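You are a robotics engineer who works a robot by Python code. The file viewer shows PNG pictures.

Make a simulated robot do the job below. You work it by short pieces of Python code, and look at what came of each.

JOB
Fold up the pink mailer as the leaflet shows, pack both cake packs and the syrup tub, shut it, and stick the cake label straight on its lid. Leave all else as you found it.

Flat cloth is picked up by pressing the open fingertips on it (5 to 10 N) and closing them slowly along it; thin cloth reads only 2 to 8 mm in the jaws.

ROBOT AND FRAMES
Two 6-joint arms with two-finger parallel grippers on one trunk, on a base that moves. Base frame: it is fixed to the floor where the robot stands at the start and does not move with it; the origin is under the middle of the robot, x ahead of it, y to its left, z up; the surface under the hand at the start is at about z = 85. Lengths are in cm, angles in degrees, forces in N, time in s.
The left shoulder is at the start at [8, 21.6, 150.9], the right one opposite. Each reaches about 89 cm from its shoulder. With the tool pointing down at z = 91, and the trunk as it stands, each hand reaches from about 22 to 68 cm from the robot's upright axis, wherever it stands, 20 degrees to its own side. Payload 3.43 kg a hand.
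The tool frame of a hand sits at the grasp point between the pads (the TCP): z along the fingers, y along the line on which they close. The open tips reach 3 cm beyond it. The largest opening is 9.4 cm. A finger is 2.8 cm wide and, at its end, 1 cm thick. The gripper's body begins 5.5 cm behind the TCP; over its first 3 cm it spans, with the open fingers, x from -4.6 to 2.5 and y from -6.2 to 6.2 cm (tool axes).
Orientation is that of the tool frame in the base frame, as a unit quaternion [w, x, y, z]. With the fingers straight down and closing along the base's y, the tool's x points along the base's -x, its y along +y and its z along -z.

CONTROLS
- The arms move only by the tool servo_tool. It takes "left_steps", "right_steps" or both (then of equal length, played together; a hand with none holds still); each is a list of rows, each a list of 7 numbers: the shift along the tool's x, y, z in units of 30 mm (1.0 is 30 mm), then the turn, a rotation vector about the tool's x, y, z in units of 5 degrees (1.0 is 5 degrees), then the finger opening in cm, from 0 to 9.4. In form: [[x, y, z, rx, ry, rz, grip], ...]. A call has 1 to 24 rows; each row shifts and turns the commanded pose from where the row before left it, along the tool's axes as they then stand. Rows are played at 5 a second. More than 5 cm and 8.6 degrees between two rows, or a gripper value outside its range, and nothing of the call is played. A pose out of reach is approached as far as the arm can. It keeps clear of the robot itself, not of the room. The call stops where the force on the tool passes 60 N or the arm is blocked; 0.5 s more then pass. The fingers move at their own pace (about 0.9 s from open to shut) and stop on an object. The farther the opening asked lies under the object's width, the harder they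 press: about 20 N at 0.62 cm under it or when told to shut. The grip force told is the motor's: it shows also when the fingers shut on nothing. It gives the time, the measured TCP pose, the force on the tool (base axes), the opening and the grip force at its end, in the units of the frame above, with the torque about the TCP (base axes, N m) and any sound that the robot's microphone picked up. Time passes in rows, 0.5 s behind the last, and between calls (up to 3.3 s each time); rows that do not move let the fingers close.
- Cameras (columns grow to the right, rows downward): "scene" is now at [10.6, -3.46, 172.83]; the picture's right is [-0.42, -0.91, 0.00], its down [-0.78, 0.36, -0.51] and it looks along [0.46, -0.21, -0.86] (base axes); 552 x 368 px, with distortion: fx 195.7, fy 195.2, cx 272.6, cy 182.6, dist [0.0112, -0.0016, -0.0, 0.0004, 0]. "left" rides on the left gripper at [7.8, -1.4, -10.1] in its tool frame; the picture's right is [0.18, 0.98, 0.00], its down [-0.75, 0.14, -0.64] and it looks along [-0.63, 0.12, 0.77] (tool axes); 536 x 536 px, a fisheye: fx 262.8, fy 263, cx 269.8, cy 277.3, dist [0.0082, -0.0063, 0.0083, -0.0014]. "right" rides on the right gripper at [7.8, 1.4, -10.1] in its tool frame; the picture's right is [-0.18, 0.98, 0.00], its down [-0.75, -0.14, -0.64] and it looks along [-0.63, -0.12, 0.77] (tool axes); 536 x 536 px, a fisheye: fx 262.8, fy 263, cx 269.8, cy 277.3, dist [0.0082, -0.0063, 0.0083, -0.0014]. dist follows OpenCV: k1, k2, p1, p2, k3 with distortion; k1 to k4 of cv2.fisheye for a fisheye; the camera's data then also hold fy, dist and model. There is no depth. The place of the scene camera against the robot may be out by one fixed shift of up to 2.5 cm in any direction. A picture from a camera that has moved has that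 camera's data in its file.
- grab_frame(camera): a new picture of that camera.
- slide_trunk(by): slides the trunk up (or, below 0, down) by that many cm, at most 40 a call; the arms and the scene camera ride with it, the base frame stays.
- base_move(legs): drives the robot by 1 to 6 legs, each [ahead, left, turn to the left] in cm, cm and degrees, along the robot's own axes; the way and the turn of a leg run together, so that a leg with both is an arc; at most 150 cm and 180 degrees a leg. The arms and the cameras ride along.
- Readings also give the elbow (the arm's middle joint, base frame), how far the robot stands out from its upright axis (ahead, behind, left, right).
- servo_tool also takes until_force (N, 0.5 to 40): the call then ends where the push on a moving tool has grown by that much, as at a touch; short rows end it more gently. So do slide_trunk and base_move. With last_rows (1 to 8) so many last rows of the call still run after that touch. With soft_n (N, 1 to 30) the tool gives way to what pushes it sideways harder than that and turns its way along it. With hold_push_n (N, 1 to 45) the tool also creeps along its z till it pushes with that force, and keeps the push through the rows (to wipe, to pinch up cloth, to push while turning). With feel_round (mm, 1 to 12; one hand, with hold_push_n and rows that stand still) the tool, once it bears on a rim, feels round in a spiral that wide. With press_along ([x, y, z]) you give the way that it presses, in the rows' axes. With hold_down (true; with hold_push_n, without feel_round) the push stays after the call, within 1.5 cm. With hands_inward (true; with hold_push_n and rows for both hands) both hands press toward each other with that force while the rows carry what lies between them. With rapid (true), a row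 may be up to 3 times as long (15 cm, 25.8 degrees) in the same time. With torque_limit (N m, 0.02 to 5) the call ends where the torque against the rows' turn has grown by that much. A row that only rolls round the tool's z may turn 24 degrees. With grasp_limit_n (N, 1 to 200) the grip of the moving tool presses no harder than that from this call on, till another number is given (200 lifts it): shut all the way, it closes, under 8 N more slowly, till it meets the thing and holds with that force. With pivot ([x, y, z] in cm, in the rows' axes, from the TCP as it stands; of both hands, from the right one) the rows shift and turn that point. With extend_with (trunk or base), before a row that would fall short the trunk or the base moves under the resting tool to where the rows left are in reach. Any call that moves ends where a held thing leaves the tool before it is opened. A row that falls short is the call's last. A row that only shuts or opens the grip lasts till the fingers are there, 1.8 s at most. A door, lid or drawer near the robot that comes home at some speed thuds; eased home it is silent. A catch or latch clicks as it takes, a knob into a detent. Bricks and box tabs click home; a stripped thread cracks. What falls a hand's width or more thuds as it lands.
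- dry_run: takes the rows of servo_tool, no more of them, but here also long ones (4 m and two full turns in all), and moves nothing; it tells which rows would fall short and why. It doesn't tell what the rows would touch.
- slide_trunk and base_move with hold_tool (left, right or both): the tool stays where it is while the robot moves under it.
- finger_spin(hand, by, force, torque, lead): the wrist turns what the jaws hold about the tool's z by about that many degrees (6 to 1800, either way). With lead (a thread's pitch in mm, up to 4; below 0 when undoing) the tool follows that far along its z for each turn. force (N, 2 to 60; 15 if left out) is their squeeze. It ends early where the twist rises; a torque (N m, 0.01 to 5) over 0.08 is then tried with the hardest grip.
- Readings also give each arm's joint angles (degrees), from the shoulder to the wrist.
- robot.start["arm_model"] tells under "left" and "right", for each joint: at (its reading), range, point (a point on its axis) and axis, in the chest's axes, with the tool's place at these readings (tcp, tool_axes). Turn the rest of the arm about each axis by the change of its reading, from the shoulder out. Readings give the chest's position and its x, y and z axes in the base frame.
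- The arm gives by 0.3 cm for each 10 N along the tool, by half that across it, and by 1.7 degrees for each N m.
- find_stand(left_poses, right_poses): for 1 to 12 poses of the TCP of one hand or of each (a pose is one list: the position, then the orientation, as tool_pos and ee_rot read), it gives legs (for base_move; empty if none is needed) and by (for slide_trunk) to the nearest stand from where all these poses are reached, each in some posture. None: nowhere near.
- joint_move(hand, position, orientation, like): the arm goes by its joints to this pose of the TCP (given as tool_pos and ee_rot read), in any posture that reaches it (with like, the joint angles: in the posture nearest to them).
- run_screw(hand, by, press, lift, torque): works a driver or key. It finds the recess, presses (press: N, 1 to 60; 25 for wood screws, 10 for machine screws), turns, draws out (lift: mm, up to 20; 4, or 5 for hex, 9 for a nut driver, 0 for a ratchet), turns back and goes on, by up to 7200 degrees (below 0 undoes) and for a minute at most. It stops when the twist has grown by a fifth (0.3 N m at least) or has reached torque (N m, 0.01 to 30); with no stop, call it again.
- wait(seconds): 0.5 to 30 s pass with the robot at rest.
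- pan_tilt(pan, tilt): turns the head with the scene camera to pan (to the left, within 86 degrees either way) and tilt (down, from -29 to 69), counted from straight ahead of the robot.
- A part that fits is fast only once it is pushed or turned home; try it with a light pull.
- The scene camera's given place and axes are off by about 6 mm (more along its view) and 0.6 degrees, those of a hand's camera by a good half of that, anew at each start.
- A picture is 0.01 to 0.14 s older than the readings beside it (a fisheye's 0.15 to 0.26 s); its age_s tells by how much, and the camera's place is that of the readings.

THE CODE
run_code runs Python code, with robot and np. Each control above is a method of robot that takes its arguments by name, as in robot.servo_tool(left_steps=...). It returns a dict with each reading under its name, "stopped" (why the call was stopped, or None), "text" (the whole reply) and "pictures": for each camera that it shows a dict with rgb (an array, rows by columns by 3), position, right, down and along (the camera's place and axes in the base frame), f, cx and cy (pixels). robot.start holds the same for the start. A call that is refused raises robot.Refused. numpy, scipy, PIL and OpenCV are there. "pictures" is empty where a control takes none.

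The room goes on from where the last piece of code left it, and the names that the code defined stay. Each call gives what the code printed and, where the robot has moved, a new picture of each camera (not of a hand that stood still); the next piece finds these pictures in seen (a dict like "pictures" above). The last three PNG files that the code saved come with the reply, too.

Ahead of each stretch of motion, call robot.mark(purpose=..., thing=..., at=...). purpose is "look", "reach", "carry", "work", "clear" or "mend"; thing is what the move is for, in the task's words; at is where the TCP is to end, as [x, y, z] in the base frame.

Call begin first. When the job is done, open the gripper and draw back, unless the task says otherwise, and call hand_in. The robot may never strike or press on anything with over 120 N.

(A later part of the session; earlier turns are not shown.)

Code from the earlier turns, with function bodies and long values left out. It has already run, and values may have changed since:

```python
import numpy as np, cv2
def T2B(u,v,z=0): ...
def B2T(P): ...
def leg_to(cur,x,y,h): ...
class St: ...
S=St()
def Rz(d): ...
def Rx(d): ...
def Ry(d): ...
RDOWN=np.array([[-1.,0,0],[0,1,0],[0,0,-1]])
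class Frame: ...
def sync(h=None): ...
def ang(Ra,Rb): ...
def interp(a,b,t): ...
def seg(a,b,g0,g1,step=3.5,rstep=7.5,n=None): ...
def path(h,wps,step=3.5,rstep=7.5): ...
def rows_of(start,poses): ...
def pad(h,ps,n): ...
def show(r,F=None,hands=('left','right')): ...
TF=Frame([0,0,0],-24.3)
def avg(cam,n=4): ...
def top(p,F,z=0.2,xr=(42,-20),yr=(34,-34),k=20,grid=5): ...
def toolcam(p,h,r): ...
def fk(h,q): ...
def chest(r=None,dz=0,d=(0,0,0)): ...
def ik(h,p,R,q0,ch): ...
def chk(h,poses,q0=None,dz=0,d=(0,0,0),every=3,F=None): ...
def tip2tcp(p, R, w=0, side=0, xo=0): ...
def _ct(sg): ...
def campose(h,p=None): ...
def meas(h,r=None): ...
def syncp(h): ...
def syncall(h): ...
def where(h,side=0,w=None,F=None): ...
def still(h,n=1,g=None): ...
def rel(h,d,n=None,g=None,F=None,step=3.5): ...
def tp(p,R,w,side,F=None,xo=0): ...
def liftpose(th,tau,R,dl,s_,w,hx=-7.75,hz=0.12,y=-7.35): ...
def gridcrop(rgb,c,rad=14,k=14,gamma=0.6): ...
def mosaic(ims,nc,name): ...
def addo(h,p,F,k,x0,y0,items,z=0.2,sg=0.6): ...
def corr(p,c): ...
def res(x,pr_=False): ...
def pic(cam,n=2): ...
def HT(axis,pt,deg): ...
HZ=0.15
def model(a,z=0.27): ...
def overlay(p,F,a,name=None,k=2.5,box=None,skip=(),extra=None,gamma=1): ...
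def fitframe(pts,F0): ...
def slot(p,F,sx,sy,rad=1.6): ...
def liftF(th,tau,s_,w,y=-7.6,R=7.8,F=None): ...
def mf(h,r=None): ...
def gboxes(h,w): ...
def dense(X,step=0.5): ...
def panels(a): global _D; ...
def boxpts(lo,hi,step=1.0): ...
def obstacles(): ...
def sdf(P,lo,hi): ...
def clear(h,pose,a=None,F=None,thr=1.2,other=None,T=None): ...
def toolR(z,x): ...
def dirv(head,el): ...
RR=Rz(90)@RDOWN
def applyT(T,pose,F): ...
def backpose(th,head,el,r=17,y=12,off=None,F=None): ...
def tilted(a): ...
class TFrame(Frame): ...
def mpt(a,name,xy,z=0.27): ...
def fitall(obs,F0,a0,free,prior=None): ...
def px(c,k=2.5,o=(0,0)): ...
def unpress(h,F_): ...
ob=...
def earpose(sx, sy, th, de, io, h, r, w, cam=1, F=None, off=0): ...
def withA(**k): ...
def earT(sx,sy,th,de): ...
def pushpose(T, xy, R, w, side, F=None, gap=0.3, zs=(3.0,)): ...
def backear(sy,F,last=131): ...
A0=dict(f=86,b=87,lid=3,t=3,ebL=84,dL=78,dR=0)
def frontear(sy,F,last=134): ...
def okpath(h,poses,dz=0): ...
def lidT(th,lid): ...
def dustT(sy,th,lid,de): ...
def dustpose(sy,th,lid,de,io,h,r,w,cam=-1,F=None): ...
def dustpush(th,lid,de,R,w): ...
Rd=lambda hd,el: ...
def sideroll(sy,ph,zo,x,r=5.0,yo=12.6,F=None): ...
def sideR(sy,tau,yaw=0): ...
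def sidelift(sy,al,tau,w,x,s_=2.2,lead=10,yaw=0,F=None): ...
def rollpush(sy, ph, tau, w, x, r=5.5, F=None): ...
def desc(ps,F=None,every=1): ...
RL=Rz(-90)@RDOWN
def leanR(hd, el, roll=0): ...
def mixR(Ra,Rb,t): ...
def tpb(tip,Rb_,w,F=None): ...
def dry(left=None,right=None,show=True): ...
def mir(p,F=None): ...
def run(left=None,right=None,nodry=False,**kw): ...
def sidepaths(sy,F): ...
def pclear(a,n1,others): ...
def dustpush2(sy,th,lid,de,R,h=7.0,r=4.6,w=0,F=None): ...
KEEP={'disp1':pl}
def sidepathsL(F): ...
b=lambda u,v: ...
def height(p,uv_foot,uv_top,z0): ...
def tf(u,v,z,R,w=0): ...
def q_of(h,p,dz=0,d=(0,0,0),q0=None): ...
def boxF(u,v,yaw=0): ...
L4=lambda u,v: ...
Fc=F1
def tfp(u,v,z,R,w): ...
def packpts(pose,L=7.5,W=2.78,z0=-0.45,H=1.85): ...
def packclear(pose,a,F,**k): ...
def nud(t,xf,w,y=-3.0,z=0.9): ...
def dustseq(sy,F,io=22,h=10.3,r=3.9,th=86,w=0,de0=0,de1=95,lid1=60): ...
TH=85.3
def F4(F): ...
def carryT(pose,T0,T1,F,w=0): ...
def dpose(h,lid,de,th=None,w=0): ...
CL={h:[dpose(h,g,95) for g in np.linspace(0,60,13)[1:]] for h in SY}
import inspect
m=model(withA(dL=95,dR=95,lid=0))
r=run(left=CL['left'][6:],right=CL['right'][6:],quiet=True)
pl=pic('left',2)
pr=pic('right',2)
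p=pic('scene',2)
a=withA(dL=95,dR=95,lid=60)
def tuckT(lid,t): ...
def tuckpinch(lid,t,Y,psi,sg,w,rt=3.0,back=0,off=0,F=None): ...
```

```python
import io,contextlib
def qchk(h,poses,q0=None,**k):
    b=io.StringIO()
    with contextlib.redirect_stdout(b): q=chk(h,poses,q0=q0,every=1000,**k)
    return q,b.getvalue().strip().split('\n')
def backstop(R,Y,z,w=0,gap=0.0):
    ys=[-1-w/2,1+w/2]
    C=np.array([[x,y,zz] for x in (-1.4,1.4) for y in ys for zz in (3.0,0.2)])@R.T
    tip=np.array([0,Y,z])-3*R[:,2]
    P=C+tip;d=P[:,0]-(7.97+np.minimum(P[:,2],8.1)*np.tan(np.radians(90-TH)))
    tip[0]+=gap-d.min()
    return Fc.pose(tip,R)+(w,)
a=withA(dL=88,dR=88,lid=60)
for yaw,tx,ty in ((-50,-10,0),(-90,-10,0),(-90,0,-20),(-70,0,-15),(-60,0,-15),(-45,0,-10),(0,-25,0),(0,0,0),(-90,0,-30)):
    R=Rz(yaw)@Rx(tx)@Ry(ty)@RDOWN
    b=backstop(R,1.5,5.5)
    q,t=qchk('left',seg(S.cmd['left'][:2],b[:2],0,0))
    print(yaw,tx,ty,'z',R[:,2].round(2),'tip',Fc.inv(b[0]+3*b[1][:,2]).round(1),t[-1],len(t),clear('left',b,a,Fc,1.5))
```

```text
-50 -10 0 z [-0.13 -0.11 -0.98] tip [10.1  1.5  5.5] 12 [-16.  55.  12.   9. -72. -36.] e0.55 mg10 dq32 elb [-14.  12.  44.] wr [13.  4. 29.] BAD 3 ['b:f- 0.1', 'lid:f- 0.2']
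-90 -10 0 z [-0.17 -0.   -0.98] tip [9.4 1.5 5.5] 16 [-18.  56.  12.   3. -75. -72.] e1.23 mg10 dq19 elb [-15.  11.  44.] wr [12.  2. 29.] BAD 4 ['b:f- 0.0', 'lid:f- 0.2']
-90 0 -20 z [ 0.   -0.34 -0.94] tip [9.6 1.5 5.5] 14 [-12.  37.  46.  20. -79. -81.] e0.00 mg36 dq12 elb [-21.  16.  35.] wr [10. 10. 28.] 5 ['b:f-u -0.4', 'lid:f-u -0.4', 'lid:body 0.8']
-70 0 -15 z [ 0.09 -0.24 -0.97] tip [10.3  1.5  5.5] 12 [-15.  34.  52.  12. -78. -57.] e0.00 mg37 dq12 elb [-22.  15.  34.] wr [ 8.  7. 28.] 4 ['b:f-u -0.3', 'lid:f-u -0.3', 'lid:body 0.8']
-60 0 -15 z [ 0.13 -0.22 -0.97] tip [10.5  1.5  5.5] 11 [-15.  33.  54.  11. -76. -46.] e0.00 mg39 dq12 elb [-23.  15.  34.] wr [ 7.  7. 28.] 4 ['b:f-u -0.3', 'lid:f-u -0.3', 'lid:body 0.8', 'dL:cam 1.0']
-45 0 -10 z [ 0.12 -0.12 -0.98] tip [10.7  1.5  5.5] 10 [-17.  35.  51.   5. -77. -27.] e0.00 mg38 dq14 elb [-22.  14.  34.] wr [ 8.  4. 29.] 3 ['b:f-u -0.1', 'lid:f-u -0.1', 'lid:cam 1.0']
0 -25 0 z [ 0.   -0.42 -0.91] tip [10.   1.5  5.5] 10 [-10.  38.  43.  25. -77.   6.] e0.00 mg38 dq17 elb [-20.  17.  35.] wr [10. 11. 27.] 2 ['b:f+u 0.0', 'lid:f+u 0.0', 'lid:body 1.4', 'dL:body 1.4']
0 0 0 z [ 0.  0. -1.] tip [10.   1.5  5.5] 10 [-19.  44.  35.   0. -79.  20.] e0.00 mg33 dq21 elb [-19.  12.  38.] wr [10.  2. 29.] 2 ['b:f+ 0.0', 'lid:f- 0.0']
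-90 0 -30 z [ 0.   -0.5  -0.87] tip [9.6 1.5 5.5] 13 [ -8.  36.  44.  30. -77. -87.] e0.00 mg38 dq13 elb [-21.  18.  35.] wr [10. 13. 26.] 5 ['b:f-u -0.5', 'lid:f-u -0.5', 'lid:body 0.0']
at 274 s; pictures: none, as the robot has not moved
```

```python
def backoff(pose,d,w): return (pose[0]-d*pose[1][:,2],pose[1],w)
cl=S.cmd['left'];cr=S.cmd['right']
Rb_=Rx(-22)@RDOWN
BS=backstop(Rb_,0.3,5.2,w=6,gap=0.9)
print('BS tip',Fc.inv(BS[0]+3*BS[1][:,2]).round(2),clear('left',BS,a,Fc,1.6))
Rl0_=Fc.R.T@cl[1]
WL=[(cl[0],cl[1],2.4,2),backoff(cl,5.5,2.4),tp([-9,17,14.5],mixR(Rl0_,Rb_,0.25),3,0,Fc),tp([-2,18,19],mixR(Rl0_,Rb_,0.55),4,0,Fc),tp([8,11,17],mixR(Rl0_,Rb_,0.85),5,0,Fc),tp([12,3.2,12],Rb_,6,0,Fc),BS]
PRE=tuckpinch(60,0,-3,0,1,4.5,back=6.5)
Rr0_=Fc.R.T@cr[1];Rr1_=Fc.R.T@PRE[1]
WRp=[(cr[0],cr[1],2.4,2),backoff(cr,5.5,2.4),tp([-13,-10,14.5],mixR(Rr0_,Rr1_,0.25),3,0,Fc),tp([-14.5,-6.5,20],mixR(Rr0_,Rr1_,0.65),4,0,Fc),PRE]
PL_=path('left',WL);PR_=path('right',WRp)
print(len(PL_),len(PR_))
for h,P in (('left',PL_),('right',PR_)):
    for i,p_ in enumerate(P):
        c=clear(h,p_,withA(dL=92,dR=92,lid=60),Fc,1.3)
        if c: print(h,i,c)
    chk(h,P,every=4)
print(dry(PL_,PR_,show=False)[:600])
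```

```text
BS tip [10.94  0.3   5.2 ] ['b:f- 0.9', 'lid:f+u 0.9']
21 19
left 0 ['oL:f+ 1.1', 'rL:f+ 1.1', 'iL:f+ 1.2', 'dL:f+u 0.8']
left 1 ['oL:f+ 1.1', 'rL:f+ 1.1', 'iL:f+ 1.2', 'dL:f+u 0.8']
left 2 ['dL:f+ 0.8']
left 19 ['b:f+ 1.3', 'lid:f+ 1.3']
left 20 ['b:f- 0.9', 'lid:f+u 0.9']
0 [-29. -17.  95. -85. -31.  96.] e0.00 mg49 dq1 elb [-51.  25.  26.] wr [-25.  10.  16.] 
4 [-30. -28. 111. -65. -32.  78.] e0.00 mg36 dq19 elb [-57.  29.  28.] wr [-30.  13.  20.] 
5 [-20. -31. 118. -37. -29.  49.] e0.00 mg29 dq29 elb [-59.  27.  29.] wr [-30.  16.  24.] BAD
6 [-10. -31. 124.  -8. -34.  19.] e0.00 mg23 dq30 elb [-60.  25.  29.] wr [-29.  19.  27.] BAD
8 [ -1. -20. 128.   8. -60.   5.] e0.00 mg19 dq13 elb [-54.  22.  27.] wr [-23.  21.  33.] 
12 [ -0.   8. 110.  15. -94.   7.] e0.00 mg21 dq8 elb [-36.  22.  27.] wr [-6. 21. 39.] 
16 [ -7.  32.  68.  20. -93.  11.] e0.00 mg22 dq12 elb [-23.  19.  33.] wr [ 9. 14. 36.] 
20 [-12.  42.  36.  22. -74.   7.] e0.00 mg34 dq7 elb [-19.  16.  37.] wr [11.  9. 27.] 
right 0 ['oR:f- 1.1', 'rR:f- 1.1', 'iR:f- 1.2', 'dR:f-u 0.8']
right 1 ['oR:f- 1.1', 'rR:f- 1.1', 'iR:f- 1.2', 'dR:f-u 0.8']
right 2 ['dR:f- 0.8']
0 [-30. -17.  95. -85. -30.  96.] e0.00 mg49 dq1 elb [-52. -25.  26.] wr [-25. -10.  16.] 
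4 [-40. -27. 106. -81. -39.  89.] e0.00 mg39 dq8 elb [-55. -30.  28.] wr [-32. -10.  18.] 
8 [-48. -33. 118. -68. -46.  54.] e0.00 mg29 dq11 elb [-57. -34.  29.] wr [-35. -11.  23.] 
12 [-53. -31. 128. -53. -56.  13.] e0.00 mg19 dq10 elb [-55. -34.  29.] wr [-35.  -9.  29.] 
16 [-53. -23. 132. -44. -70. -25.] e0.00 mg15 dq9 elb [-52. -30.  27.] wr [-33.  -5.  34.] 
18 [-54. -18. 131. -42. -77. -42.] e0.00 mg16 dq8 elb [-50. -27.  26.] wr [-31.  -3.  36.] 
every row is in reach
at 274 s; pictures: scene
```

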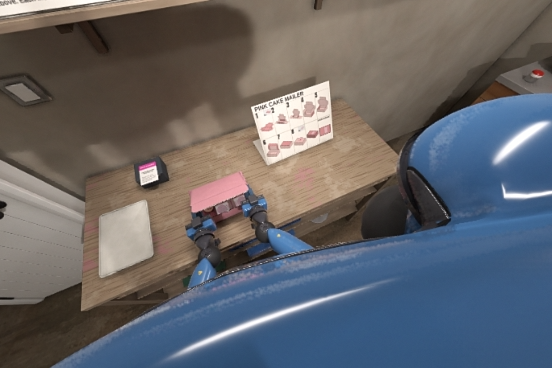

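```python
robot.mark(purpose='clear',thing='pink mailer dust flaps',at=[float(x) for x in PR_[6][0]])
r=run(left=PL_[:7],right=PR_[:7],quiet=True)
print(r['text'][:520])
pl=pic('left',2);pr=pic('right',2);p=pic('scene',2)
a=withA(dL=88,dR=88,lid=60)
overlay(pl,Fc,a,'a.png',k=2,gamma=0.7)
overlay(pr,Fc,a,'b.png',k=2,gamma=0.7)
overlay(p,Fc,a,'c.png',k=7,box=(135,125,290,250))
```

```text
time: 276.9
left_tool_pos: [32.94, -32.0, 101.11]
left_ee_rot: [0.46, 0.146, 0.862, -0.157]
left_ft_force: [1.1, 0.4, -0.6]
left_moment: [-0.01, -0.01, 0.02]
left_width: 3.0
left_gripper_force: 0.1
left_joint angles: [-9.5, -31.5, 0.0, 124.7, -8.2, -35.5, 18.7]
left_elbow: [-8.64, -5.92, 113.65]
right_tool_pos: [19.28, -55.87, 99.87]
right_ee_rot: [0.573, 0.068, 0.798, -0.176]
right_ft_force: [-0.2, -0.3, -0.4]
right_moment: [-0.04, 0.0, 0.02]
right_width: 3.05
right_gripper_force: 0.1
right_joint angles: [-45.1, -
at 277 s; pictures: scene, right, left, a.png, b.png, c.png
```

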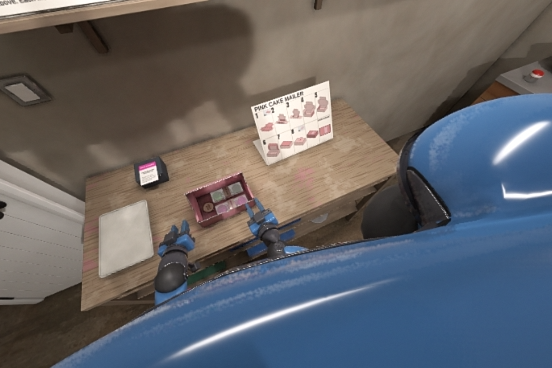

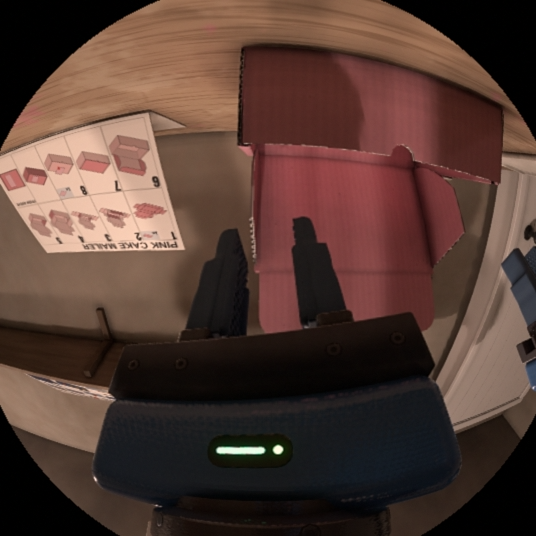

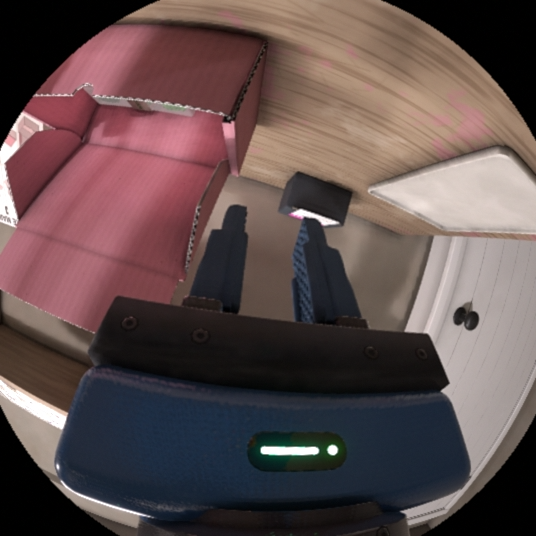

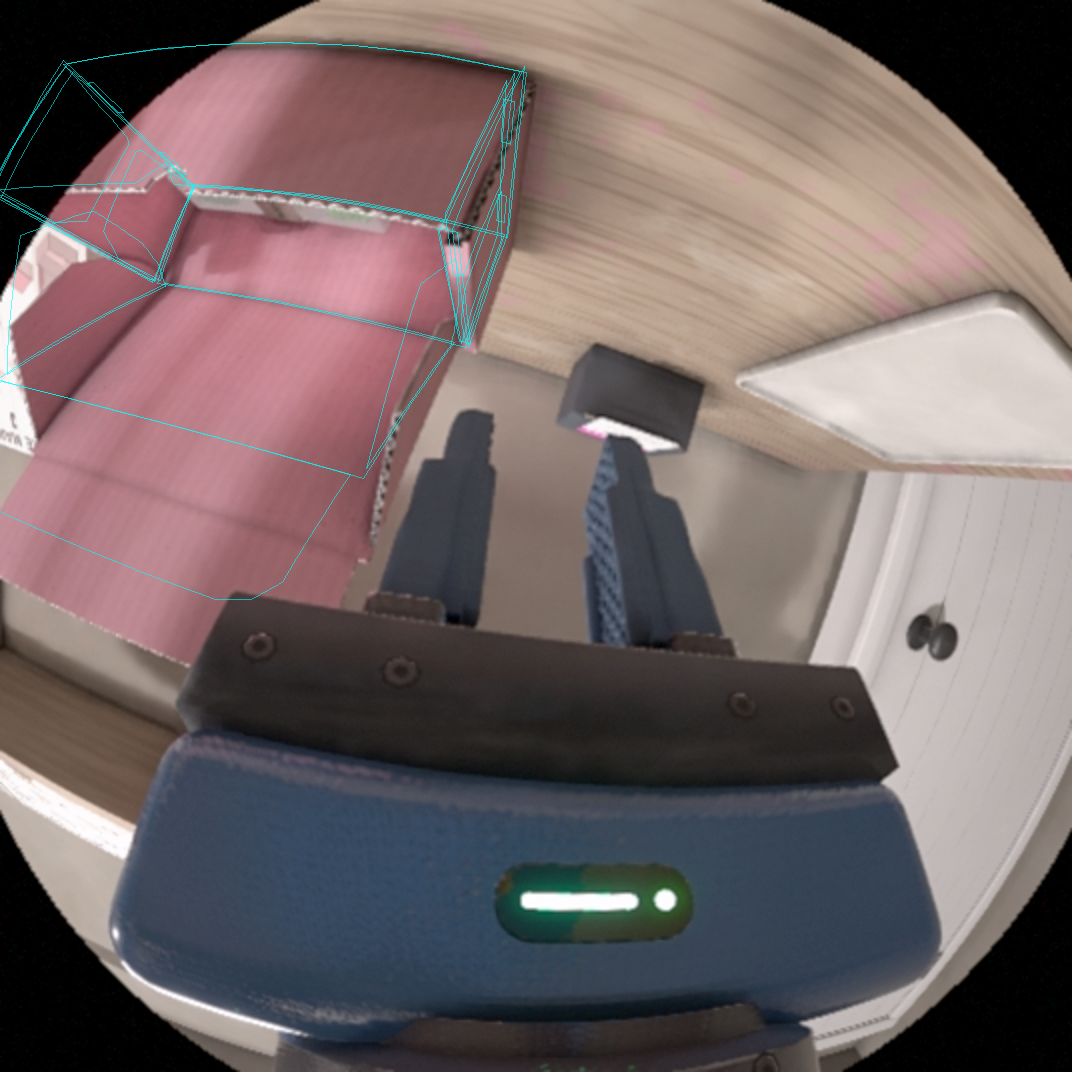

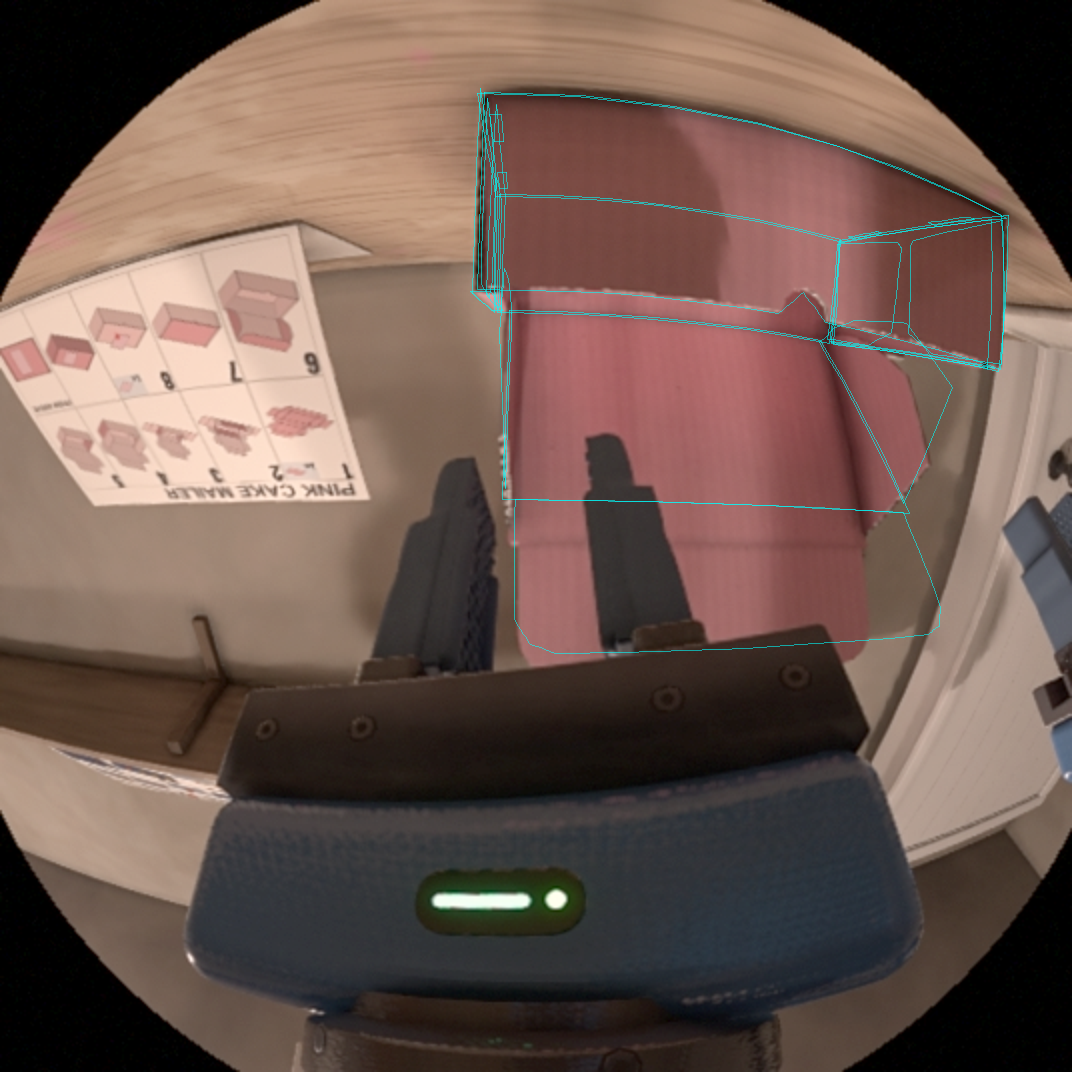

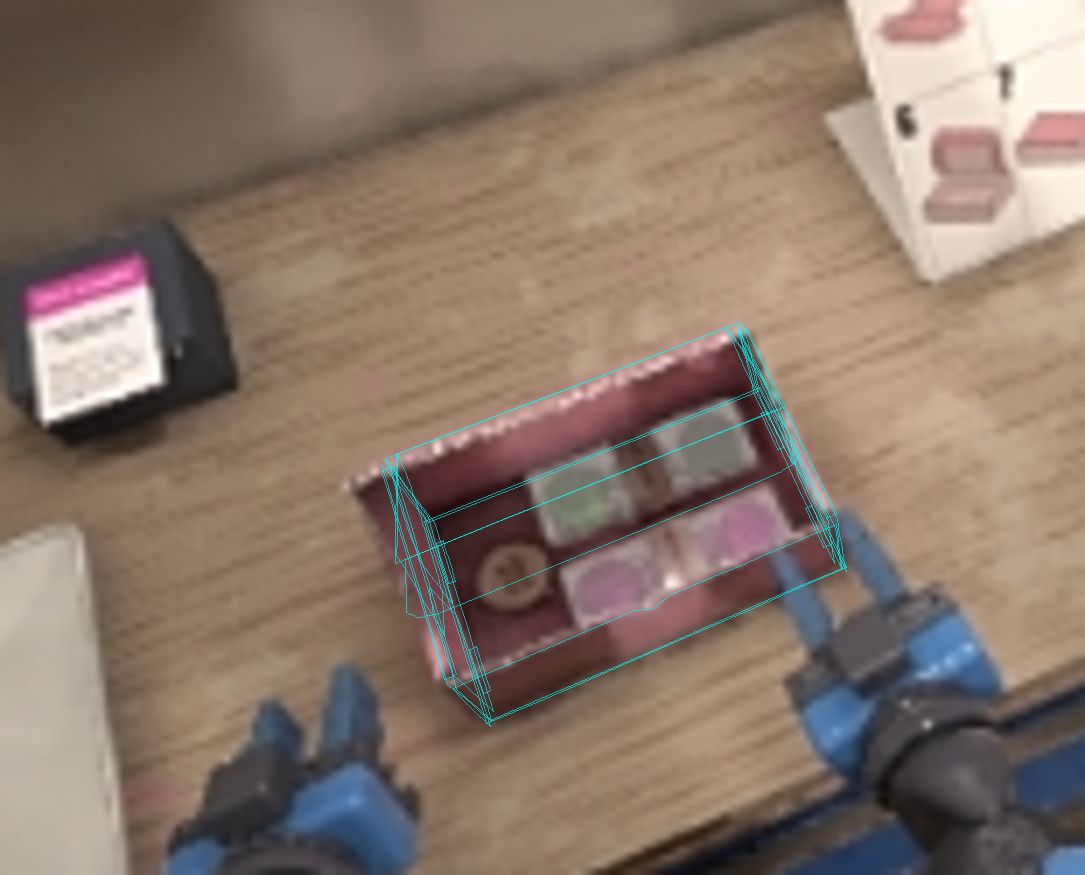

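```python
KEEP['relL']=pl;KEEP['relR']=pr;KEEP['relS']=p
a=withA(dL=85,dR=85,lid=35)
overlay(pl,Fc,a,'a.png',k=4,box=(0,60,290,350),gamma=0.7)
overlay(pr,Fc,a,'b.png',k=3.6,box=(220,30,520,350),gamma=0.7)
overlay(p,Fc,a,'c.png',k=9,box=(160,155,280,240))
```

```text
at 277 s; pictures: a.png, b.png, c.png
```

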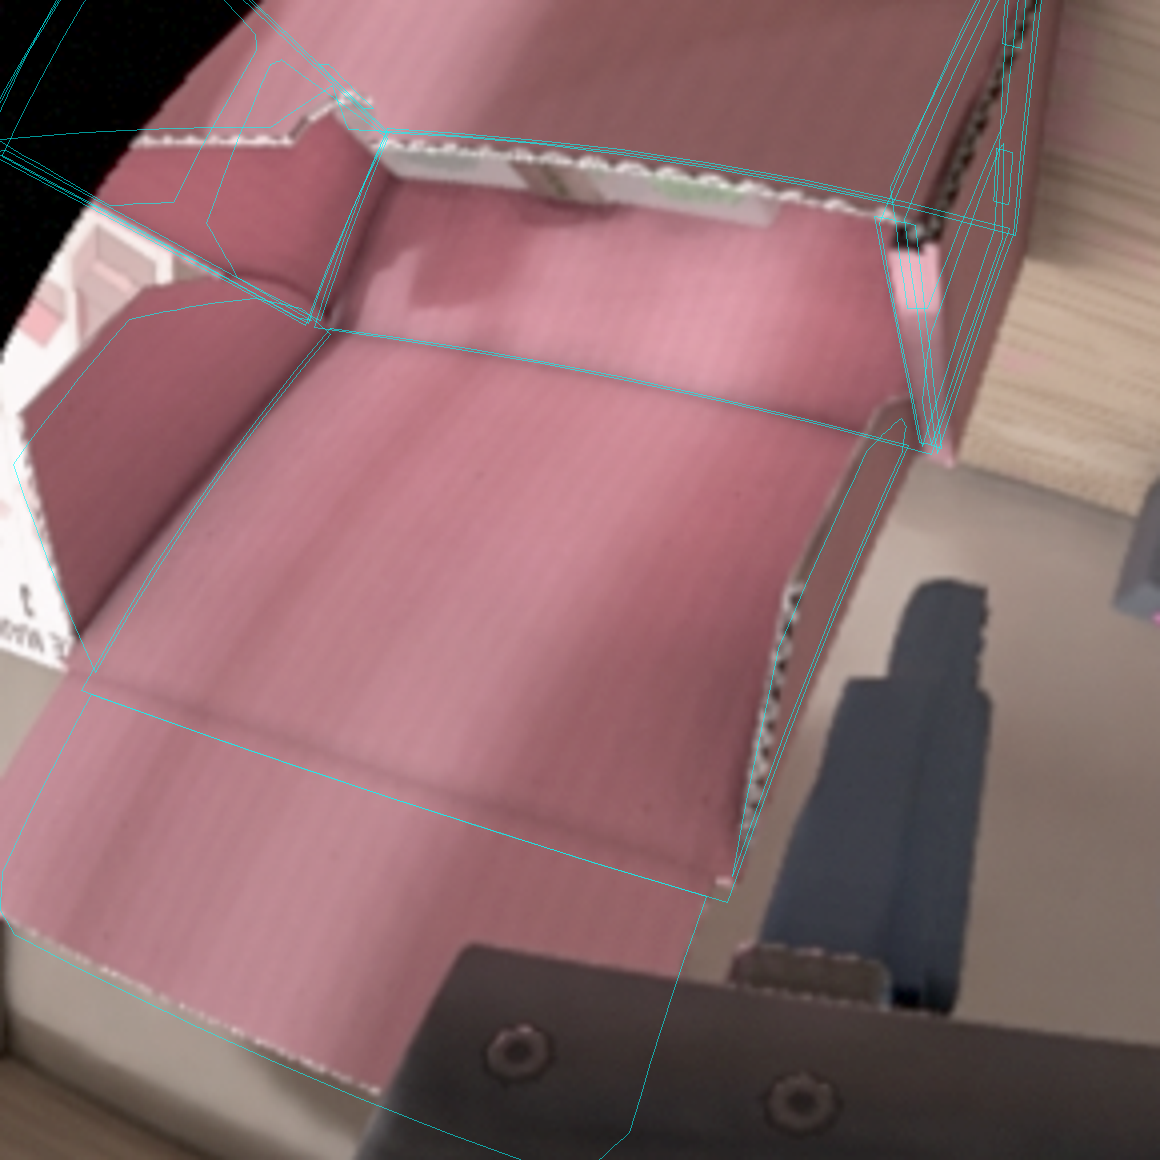

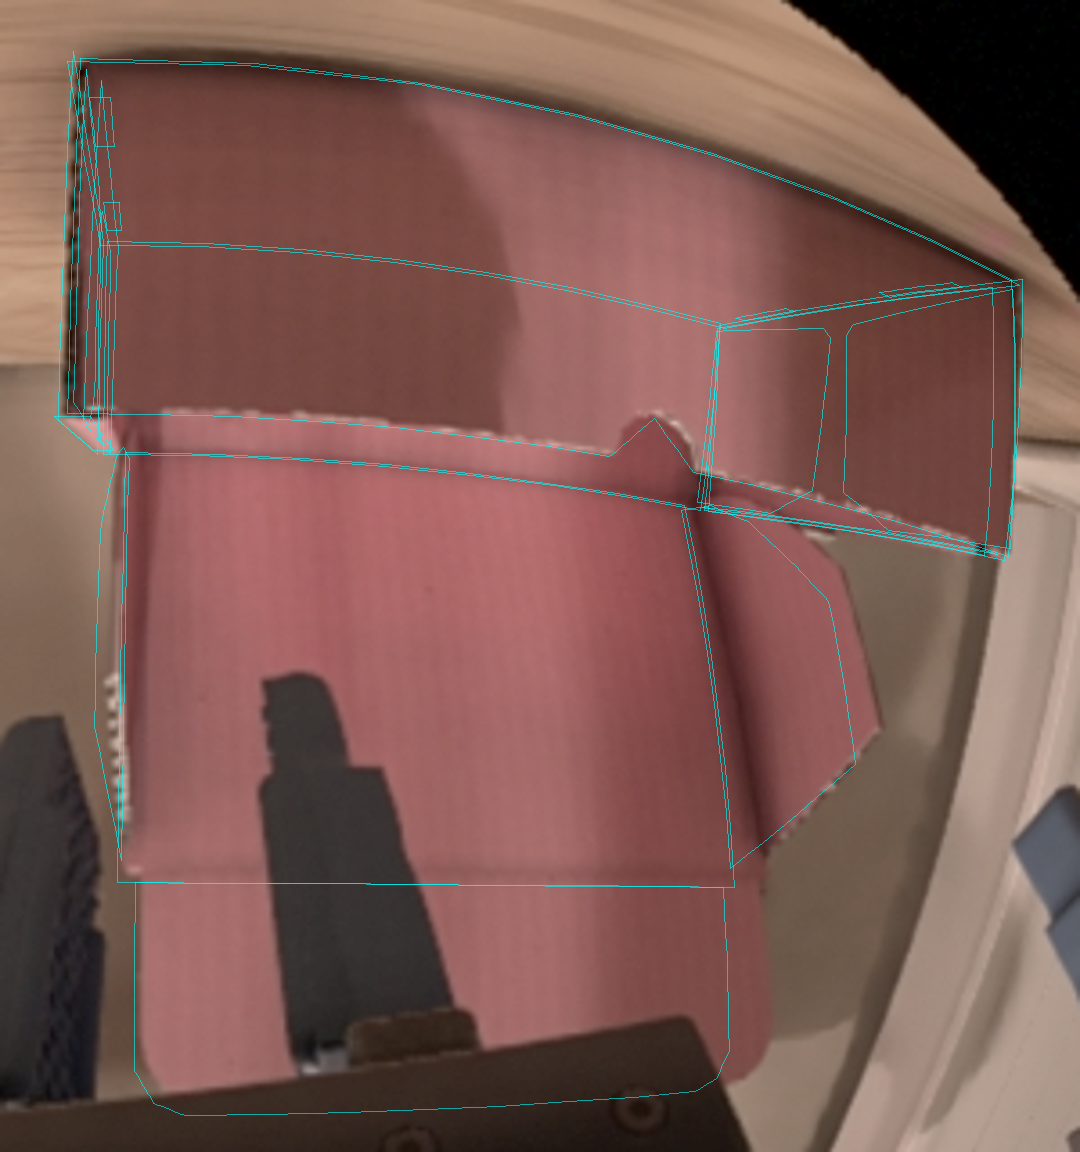

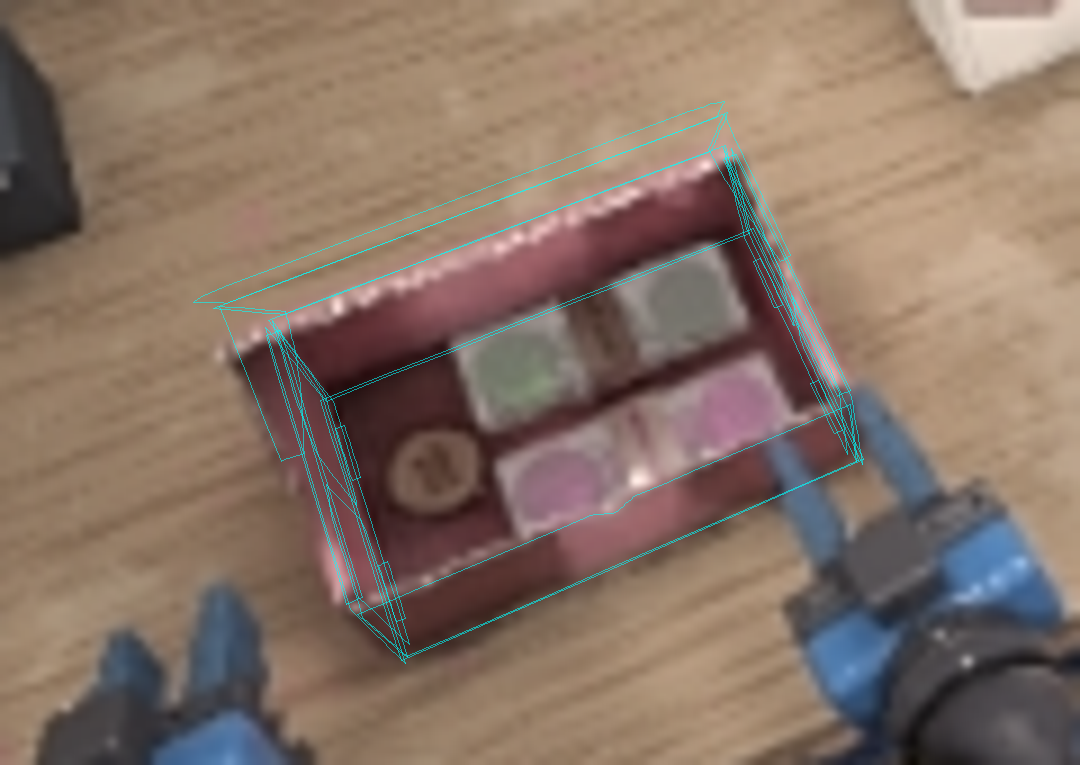

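```python
print([(type(o_[0]).__name__,)+tuple(o_[1:]) for o_ in ob[:4]])
import dis
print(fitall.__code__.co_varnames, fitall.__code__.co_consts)
print(mpt(a,'t',(31.2,11.15)),mpt(a,'f',(-15.6,11.95)),mpt(a,'lid',(31.2,11.15)))
```

```text
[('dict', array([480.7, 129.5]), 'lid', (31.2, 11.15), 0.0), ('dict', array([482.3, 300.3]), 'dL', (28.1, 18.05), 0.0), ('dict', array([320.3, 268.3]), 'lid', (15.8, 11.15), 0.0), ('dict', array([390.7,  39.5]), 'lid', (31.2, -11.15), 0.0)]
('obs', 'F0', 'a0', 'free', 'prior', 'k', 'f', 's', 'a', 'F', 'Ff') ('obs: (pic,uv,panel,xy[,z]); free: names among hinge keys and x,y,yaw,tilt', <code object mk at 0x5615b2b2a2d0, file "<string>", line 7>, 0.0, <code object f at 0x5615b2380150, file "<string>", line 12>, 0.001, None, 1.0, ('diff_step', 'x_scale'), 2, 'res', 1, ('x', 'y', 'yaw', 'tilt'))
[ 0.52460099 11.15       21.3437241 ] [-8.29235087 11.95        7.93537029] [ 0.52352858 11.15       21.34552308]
at 277 s; pictures: none, as the robot has not moved
```

```python
oL=(0,60);oR=(220,30)
ob=[(pl,px((728,884),4,oL),'lid',(31.2,11.15),0.15),(pl,px((66,668),4,oL),'lid',(31.2,-11.15),0.15),
(pl,px((385,1094),4,oL),'t',(38.5,7.0),0.15),
(pl,px((345,100),4,oL),'f',(-14.6,0),0.13),(pl,px((335,328),4,oL),'lid',(15.75,-11.15),0.27),(pl,px((956,462),4,oL),'oL',(7.7,20.1),0.0),
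(pr,px((128,870),3.6,oR),'lid',(31.2,-11.15),0.15),(pr,px((772,872),3.6,oR),'lid',(31.2,11.15),0.15),
(pr,px((655,411),3.6,oR),'f',(-14.6,0),0.13),(pr,px((1012,556),3.6,oR),'f',(-15.6,11.95),0.13),(pr,px((68,410),3.6,oR),'f',(-15.6,-11.95),0.13),
(pr,px((1022,284),3.6,oR),'f',(-7.9,11.95),0.0),(pr,px((78,58),3.6,oR),'f',(-7.9,-11.95),0.0),
]
ob=[o_ for i,o_ in enumerate(ob) if i not in (2,5)]
res_=fitall(ob,Fc,withA(dL=88,dR=88,lid=40),['x','y','yaw','lid','f','b'])
print(res_)
```

```text
{'x': 0.04, 'y': 0.2, 'yaw': 0.95, 'lid': 40.91, 'f': 88.18, 'b': 85.63} res [0.2, -0.9, -0.5, -1.2, -1.3, -2.2, 1.1, 0.8, -1.4, 0.3, -1.7, 2.8, -0.9, 2.5, -1.0, 0.2, 1.4, 1.7, 0.5, -0.6, 1.7, 1.0]
({'f': np.float64(88.18207783568403), 'b': np.float64(85.62718175111408), 'lid': np.float64(40.91311711577212), 't': 1, 'ebL': 90, 'dL': 88, 'dR': 88, 'efL': 90, 'ebR': 90, 'efR': 90, 'oR': 89.5, 'iR': 179.5, 'oL': 89.5, 'iL': 179.5}, <Frame object at 0x7f7498507b90>, <Frame object at 0x7f7498507b90>)
at 277 s; pictures: none, as the robot has not moved
```

```python
Fprev=Fc
Fn=res_[1];print(TF.inv(Fn.P([0,0,0])),TF.inv(res_[2].P([0,0,0])))
Fc=Fn;S.F=Fc;TH=85.6;A0['b']=85.6;A0['f']=87;A0['dL']=88;A0['dR']=88;A0['lid']=41
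a=withA()
qL=np.array([-12,42,0,36,22,-74,7.]) 
out=[]
for yaw in (-35,-45,-55,-65):
  for tx in (-20,-10,0):
    for ty in (-6,0,6):
      R=Rx(tx)@Ry(ty)@Rz(yaw)@RDOWN
      b=backstop(R,1.5,6.4,gap=0.5)
      q,t=qchk('left',seg(S.cmd['left'][:2],b[:2],0,0))
      c=[x for x in clear('left',b,a,Fc,3) if ':f' not in x or 'u' in x]
      print(yaw,tx,ty,Fc.inv(b[0]+3*b[1][:,2]).round(1),t[-1][3:48],c)
```

```text
[ 55.08174999 -32.53548253  85.        ] [ 55.08174999 -32.53548253  85.        ]
-35 -20 -6 [11.1  1.5  6.4] -12.  34.  54.  18. -77. -23.] e0.00 mg38 dq1 ['lid:cam -1.7', 't:cam 0.8', 'dL:cam -0.8']
-35 -20 0 [10.8  1.5  6.4] -11.  39.  44.  20. -79. -25.] e0.00 mg36 dq2 ['lid:cam -0.8', 't:cam 1.1', 'dL:cam -0.3']
-35 -20 6 [10.7  1.5  6.4] -11.  48.  27.  21. -77. -29.] e0.00 mg25 dq3 ['lid:cam 0.2', 't:cam 2.6', 'dL:cam 0.8']
-35 -10 -6 [11.1  1.5  6.4] -16.  36.  52.   8. -79. -18.] e0.00 mg36 dq1 ['lid:cam -1.2', 't:cam -0.1', 'dL:cam 1.2']
-35 -10 0 [10.8  1.5  6.4] -15.  41.  42.  10. -80. -20.] e0.00 mg35 dq2 ['lid:cam -0.5', 't:cam 1.1', 'dL:cam 1.5']
-35 -10 6 [10.7  1.5  6.4] -14.  52.  21.  12. -76. -22.] e0.00 mg19 dq3 ['lid:cam 0.8', 't:cam 2.5', 'dL:cam 2.4']
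-35 0 -6 [11.1  1.5  6.4] -20.  39.  46.  -2. -80. -13.] e0.00 mg35 dq2 ['lid:cam -1.0', 't:cam -0.1']
-35 0 0 [10.8  1.5  6.4] -19.  45.  35.   0. -80. -14.] e0.00 mg33 dq2 ['lid:cam -0.2', 't:cam 1.1']
-35 0 6 [10.7  1.5  6.4] -18.  56.  12.   2. -74. -16.] e0.54 mg10 dq3 ['lid:cam 1.2', 't:cam 2.4']
-45 -20 -6 [11.1  1.5  6.4] -12.  33.  54.  18. -77. -33.] e0.00 mg38 dq1 ['lid:f-u 0.6', 'lid:cam -1.5', 't:cam 1.6', 'dL:cam -1.2']
-45 -20 0 [10.8  1.5  6.4] -11.  39.  44.  20. -79. -35.] e0.00 mg36 dq2 ['lid:cam -0.6', 't:cam 2.2', 'dL:cam -0.4']
-45 -20 6 [10.7  1.5  6.4] -11.  48.  27.  21. -78. -39.] e0.00 mg25 dq3 ['lid:cam 0.3', 'dL:cam 0.5']
-45 -10 -6 [11.1  1.5  6.4] -16.  36.  52.   8. -79. -28.] e0.00 mg36 dq1 ['lid:cam -1.0', 't:cam 0.5', 'dL:cam 0.3']
-45 -10 0 [10.8  1.5  6.4] -15.  41.  42.  10. -80. -30.] e0.00 mg35 dq2 ['lid:cam -0.1', 't:cam 1.8', 'dL:cam 1.2']
-45 -10 6 [10.7  1.5  6.4] [-14.  51.  22.  12. -77. -32.] e0.00 mg20 dq ['lid:cam 1.1', 'dL:cam 2.3']
-45 0 -6 [11.1  1.5  6.4] -20.  39.  47.  -2. -80. -23.] e0.00 mg35 dq1 ['lid:cam -0.7', 't:cam 0.6', 'dL:cam 2.3']
-45 0 0 [10.8  1.5  6.4] -19.  45.  35.   0. -80. -24.] e0.00 mg33 dq2 ['lid:cam 0.2', 't:cam 1.8']
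-45 0 6 [10.7  1.5  6.4] [-18.  56.  12.   2. -74. -26.] e0.52 mg10 dq ['lid:cam 1.7']
-55 -20 -6 [11.   1.5  6.4] -12.  33.  54.  18. -77. -43.] e0.00 mg38 dq1 ['b:f-u 0.6', 'lid:f-u 0.5', 'lid:cam -1.0', 't:cam 2.9', 'dL:cam -1.0']
-55 -20 0 [10.7  1.5  6.4] -11.  39.  45.  20. -79. -45.] e0.00 mg36 dq1 ['lid:cam -0.2', 'dL:cam -0.2']
-55 -20 6 [10.6  1.5  6.4] [-11.  47.  28.  21. -78. -49.] e0.00 mg26 dq ['lid:cam 1.0', 'dL:cam 1.0']
-55 -10 -6 [11.   1.5  6.4] -16.  35.  52.   8. -79. -38.] e0.00 mg36 dq1 ['lid:f-u 0.6', 'lid:cam -0.7', 't:cam 1.4', 'dL:cam 0.2']
-55 -10 0 [10.7  1.5  6.4] [-15.  41.  42.  10. -81. -40.] e0.00 mg34 dq ['lid:cam 0.2', 't:cam 2.7', 'dL:cam 0.9']
-55 -10 6 [10.6  1.5  6.4] [-14.  51.  23.  12. -77. -42.] e0.00 mg21 dq ['lid:cam 1.6', 'dL:cam 1.9']
-55 0 -6 [11.   1.5  6.4] [-20.  39.  47.  -2. -80. -33.] e0.00 mg35 dq ['lid:f-u 0.6', 'lid:body -0.2', 't:cam 1.5', 'dL:cam 2.2']
-55 0 0 [10.7  1.5  6.4] [-19.  45.  35.   0. -80. -34.] e0.00 mg33 dq ['lid:body 0.5', 't:cam 2.8', 'dL:cam 3.0']
-55 0 6 [10.6  1.5  6.4] [-18.  56.  12.   2. -74. -36.] e0.48 mg10 dq ['lid:body 1.5']
-65 -20 -6 [10.9  1.5  6.4] [-12.  33.  54.  18. -77. -53.] e0.00 mg38 dq ['b:f-u 0.5', 'lid:f-u 0.4', 'lid:body -0.5', 't:body2 2.7', 'dL:cam -0.2']
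-65 -20 0 [10.6  1.5  6.4] [-11.  38.  45.  20. -80. -55.] e0.00 mg35 dq ['lid:f-u 0.5', 'lid:body 0.1', 'dL:cam 0.8']
-65 -20 6 [10.4  1.5  6.4] [-11.  47.  30.  21. -79. -58.] e0.00 mg28 dq ['lid:body 1.0', 'dL:cam 2.0']
-65 -10 -6 [10.9  1.5  6.4] [-16.  35.  53.   8. -79. -48.] e0.00 mg36 dq ['lid:f-u 0.5', 'lid:body -0.4', 't:body2 2.8', 'dL:cam -0.2']
-65 -10 0 [10.6  1.5  6.4] [-15.  41.  43.  10. -81. -49.] e0.00 mg34 dq ['lid:body 0.3', 'dL:cam 1.0']
-65 -10 6 [10.5  1.5  6.4] [-14.  50.  25.  11. -78. -52.] e0.00 mg23 dq ['lid:body 1.3', 'dL:cam 2.3']
-65 0 -6 [10.9  1.5  6.4] [-20.  38.  47.  -2. -80. -43.] e0.00 mg35 dq ['lid:f-u 0.6', 'lid:body -0.4', 't:cam 2.6', 'dL:cam 1.8']
-65 0 0 [10.6  1.5  6.4] [-19.  45.  36.   0. -81. -44.] e0.00 mg34 dq ['lid:body 0.4', 'dL:cam 2.5']
-65 0 6 [10.5  1.5  6.4] [-18.  56.  12.   2. -74. -46.] e0.40 mg10 dq ['lid:body 1.3']
at 277 s; pictures: none, as the robot has not moved
```

```python
for psi,Y in ((0,-2),(0,-4)):
    PRE=tuckpinch(41,0,Y,psi,1,4.0,back=6.0)
    Rr0_=Fc.R.T@S.cmd['right'][1];Rr1_=Fc.R.T@PRE[1]
    W_=[tp([-10.5,-6,24],mixR(Rr0_,Rr1_,0.6),3.5,0,Fc),PRE,tuckpinch(41,0,Y,psi,1,2.5)]+[tuckpinch(41,t,Y,psi,1,0) for t in range(0,81,8)]
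    P=path('right',W_)
    chk('right',P,every=3)
    for i,p_ in enumerate(P[:18]):
        c=clear('right',p_,a,Fc,1.3)
        if c: print(i,c)
    print(clear('right',P[-1],withA(t=80),Fc,3))
    print(len(P),dry(None,P[:24],show=False)[:500])
```

```text
0 [-43. -31. 117. -65. -40.  55.] e0.00 mg30 dq16 elb [-58. -31.  29.] wr [-34. -10.  23.] 
3 [-39. -29. 130. -36. -49.   5.] e0.00 mg17 dq15 elb [-57. -29.  28.] wr [-32. -10.  31.] 
6 [-37. -19. 139. -22. -72. -29.] e0.00 mg8 dq10 elb [-53. -26.  26.] wr [-29.  -9.  39.] 
9 [-37.  -4. 136. -20. -93. -52.] e0.00 mg11 dq7 elb [-45. -20.  25.] wr [-24.  -5.  44.] 
12 [-36.   5. 126. -20. -99. -64.] e0.00 mg16 dq5 elb [-40. -17.  26.] wr [-18.  -2.  44.] 
15 [-36.   2. 122. -21. -89. -62.] e0.00 mg25 dq5 elb [-41. -18.  26.] wr [-18.  -2.  41.] 
18 [-40.  -5. 122. -31. -74. -55.] e0.00 mg25 dq5 elb [-45. -21.  25.] wr [-22.  -2.  37.] 
21 [-44. -11. 119. -44. -60. -43.] e0.00 mg28 dq5 elb [-48. -23.  26.] wr [-25.  -2.  32.] 
24 [-46. -14. 112. -64. -49. -24.] e0.00 mg35 dq7 elb [-49. -24.  26.] wr [-27.  -2.  27.] 
27 [-47. -14. 102. -90. -46.   1.] e0.00 mg45 dq9 elb [-49. -25.  26.] wr [-27.  -2.  21.] 
30 [ -47.  -12.   90. -115.  -50.   25.] e0.00 mg49 dq8 elb [-48. -23.  26.] wr [-27.  -2.  16.] 
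33 [ -44.   -6.   75. -134.  -61.   44.] e0.00 mg30 dq6 elb [-46. -21.  25.] wr [-25.  -2.  10.] 
34 [ -43.   -4.   69. -139.  -65.   49.] e0.00 mg25 dq6 elb [-45. -20.  25.] wr [-25.  -2.   9.] 
12 ['t:f+ 1.0']
13 ['t:f+u 1.0']
14 ['t:f+u -0.3']
15 ['t:f-u -0.5']
16 ['t:f-u -0.9']
17 ['t:f- -0.5']
['f:body 1.5', 'lid:f+ 2.8', 't:f+ -0.2']
35 every row is in reach
0 [-43. -31. 117. -65. -40.  55.] e0.00 mg30 dq16 elb [-58. -31.  29.] wr [-34. -10.  23.] 
3 [-39. -29. 130. -36. -49.   5.] e0.00 mg17 dq15 elb [-57. -29.  28.] wr [-32. -10.  31.] 
6 [-37. -19. 139. -22. -72. -29.] e0.00 mg8 dq10 elb [-53. -26.  26.] wr [-29.  -9.  39.] 
9 [-35.  -5. 137. -19. -93. -53.] e0.00 mg10 dq7 elb [-46. -21.  25.] wr [-24.  -6.  44.] 
12 [-33.   4. 128. -18. -99. -67.] e0.00 mg16 dq5 elb [-41. -18.  26.] wr [-18.  -4.  44.] 
15 [-33.   1. 124. -20. -88. -65.] e0.00 mg23 dq5 elb [-42. -19.  26.] wr [-18.  -4.  41.] 
18 [-37.  -7. 124. -29. -72. -57.] e0.00 mg23 dq5 elb [-46. -21.  25.] wr [-22.  -4.  37.] 
21 [-40. -13. 121. -42. -57. -45.] e0.00 mg26 dq5 elb [-49. -24.  26.] wr [-25.  -4.  32.] 
24 [-43. -16. 114. -63. -46. -25.] e0.00 mg33 dq8 elb [-51. -25.  26.] wr [-27.  -4.  27.] 
27 [-44. -16. 104. -90. -42.   2.] e0.00 mg43 dq9 elb [-51. -25.  26.] wr [-27.  -4.  21.] 
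30 [ -43.  -14.   92. -117.  -47.   27.] e0.00 mg47 dq8 elb [-49. -24.  26.] wr [-27.  -4.  16.] 
33 [ -41.   -8.   77. -137.  -59.   46.] e0.00 mg27 dq6 elb [-47. -22.  25.] wr [-25.  -4.  10.] 
34 [ -40.   -6.   71. -142.  -64.   51.] e0.00 mg22 dq6 elb [-46. -21.  25.] wr [-25.  -4.   9.] 
12 ['t:f+ 1.0']
13 ['t:f+u 1.0']
14 ['t:f+u -0.3']
15 ['t:f-u -0.5']
16 ['t:f-u -0.9']
17 ['t:f- -0.5']
['f:body 1.5', 'lid:f+ 2.8', 't:f+ -0.2']
35 every row is in reach
at 277 s; pictures: scene
```

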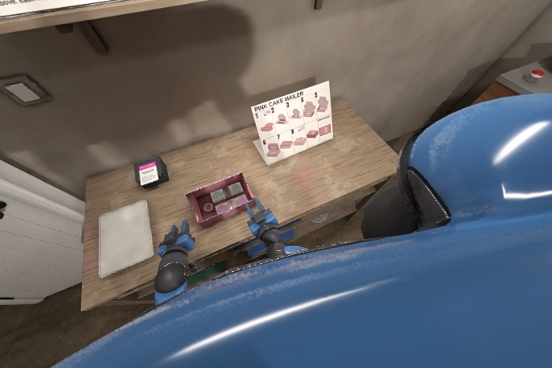

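```python
def backstop(R,Y,z,w=0,gap=0.0):
    # nearest finger's outer side just behind the back wall's top edge; z = height of that finger's tip
    sd=-1 if R[0,1]>0 else 1
    tipf=np.array([0,Y,z]);tcp=tipf-3*R[:,2]-sd*(w/2+0.5)*R[:,1]
    P=np.array([[x,sd*(w/2+(1.0 if zz>0.2 else 1.55)),zz] for x in np.linspace(-1.4,1.4,5) for zz in np.arange(-5,3.01,0.1)])@R.T+tcp
    P=P[P[:,2]<8.25]
    d=P[:,0]-(7.97+P[:,2]*np.tan(np.radians(90-TH)))
    tcp[0]+=gap-d.min()
    return Fc.pose(tcp,R)+(w,)
Rb_=Ry(-11)@Rx(-20)@Rz(-90)@RDOWN
BS=backstop(Rb_,-1.5,5.8,w=9,gap=0.45)
print('BS tip',Fc.inv(BS[0]+3*BS[1][:,2]).round(2),clear('left',BS,a,Fc,3))
Rl0_=Fc.R.T@S.cmd['left'][1];tb=Fc.inv(BS[0]+3*BS[1][:,2])
WL=[tp([-1,21,18],mixR(Rl0_,Rb_,0.35),5,0,Fc),tp([11,17,17],mixR(Rl0_,Rb_,0.7),8,0,Fc),tp([tb[0]+0.8,5,13],Rb_,9,0,Fc),tp([tb[0]+0.3,tb[1]+1.2,tb[2]+3],Rb_,9,0,Fc),BS]
YT=-2
PRE=tuckpinch(41,0,YT,0,1,4.0,back=6.0)
Rr0_=Fc.R.T@S.cmd['right'][1];Rr1_=Fc.R.T@PRE[1]
WRp=[tp([-10.5,-6,23],mixR(Rr0_,Rr1_,0.6),3.5,0,Fc),PRE]
PL_=path('left',WL);PR_=path('right',WRp)
print(len(PL_),len(PR_))
for h,P in (('left',PL_),('right',PR_)):
    for i,p_ in enumerate(P):
        c=clear(h,p_,a,Fc,1.6)
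        if c: print(h,i,c)
    chk(h,P,every=4)
print(dry(PL_,PR_,show=False)[:600])
```

```text
BS tip [15.5  -1.5   6.75] ['b:f-u 0.5', 'lid:f-u 0.5', 'lid:body 2.2']
18 12
left 17 ['b:f-u 0.5', 'lid:f-u 0.5']
0 [ -2. -29. 125.   9. -40.  -4.] e0.00 mg22 dq23 elb [-59.  23.  28.] wr [-27.  21.  28.] 
4 [ 15. -10. 121.  30. -71. -45.] e0.00 mg26 dq8 elb [-47.  22.  26.] wr [-17.  29.  33.] 
8 [  9.  12.  99.  28. -84. -62.] e0.00 mg31 dq6 elb [-33.  24.  27.] wr [-3. 27. 35.] 
12 [ -2.  29.  74.  22. -85. -76.] e0.00 mg30 dq7 elb [-24.  21.  32.] wr [ 8. 19. 35.] 
16 [-13.  41.  47.  17. -72. -81.] e0.00 mg43 dq6 elb [-19.  16.  37.] wr [12.  8. 31.] 
17 [-14.  43.  37.  18. -65. -82.] e0.00 mg35 dq10 elb [-18.  15.  38.] wr [11.  7. 28.] 
right 8 ['t:f- 1.3']
right 9 ['t:f- 1.1']
right 10 ['t:f- 1.5']
0 [-43. -31. 117. -66. -40.  55.] e0.00 mg30 dq16 elb [-58. -31.  29.] wr [-34. -10.  23.] 
4 [-38. -26. 132. -30. -55.  -7.] e0.00 mg15 dq13 elb [-56. -28.  28.] wr [-31. -10.  33.] 
8 [-37. -10. 136. -20. -85. -44.] e0.00 mg11 dq8 elb [-48. -22.  25.] wr [-25.  -6.  41.] 
11 [ -38.    6.  131.  -21. -105.  -65.] e0.00 mg10 dq7 elb [-40. -17.  26.] wr [-20.  -2.  47.] 
every row is in reach
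at 277 s; pictures: scene
```

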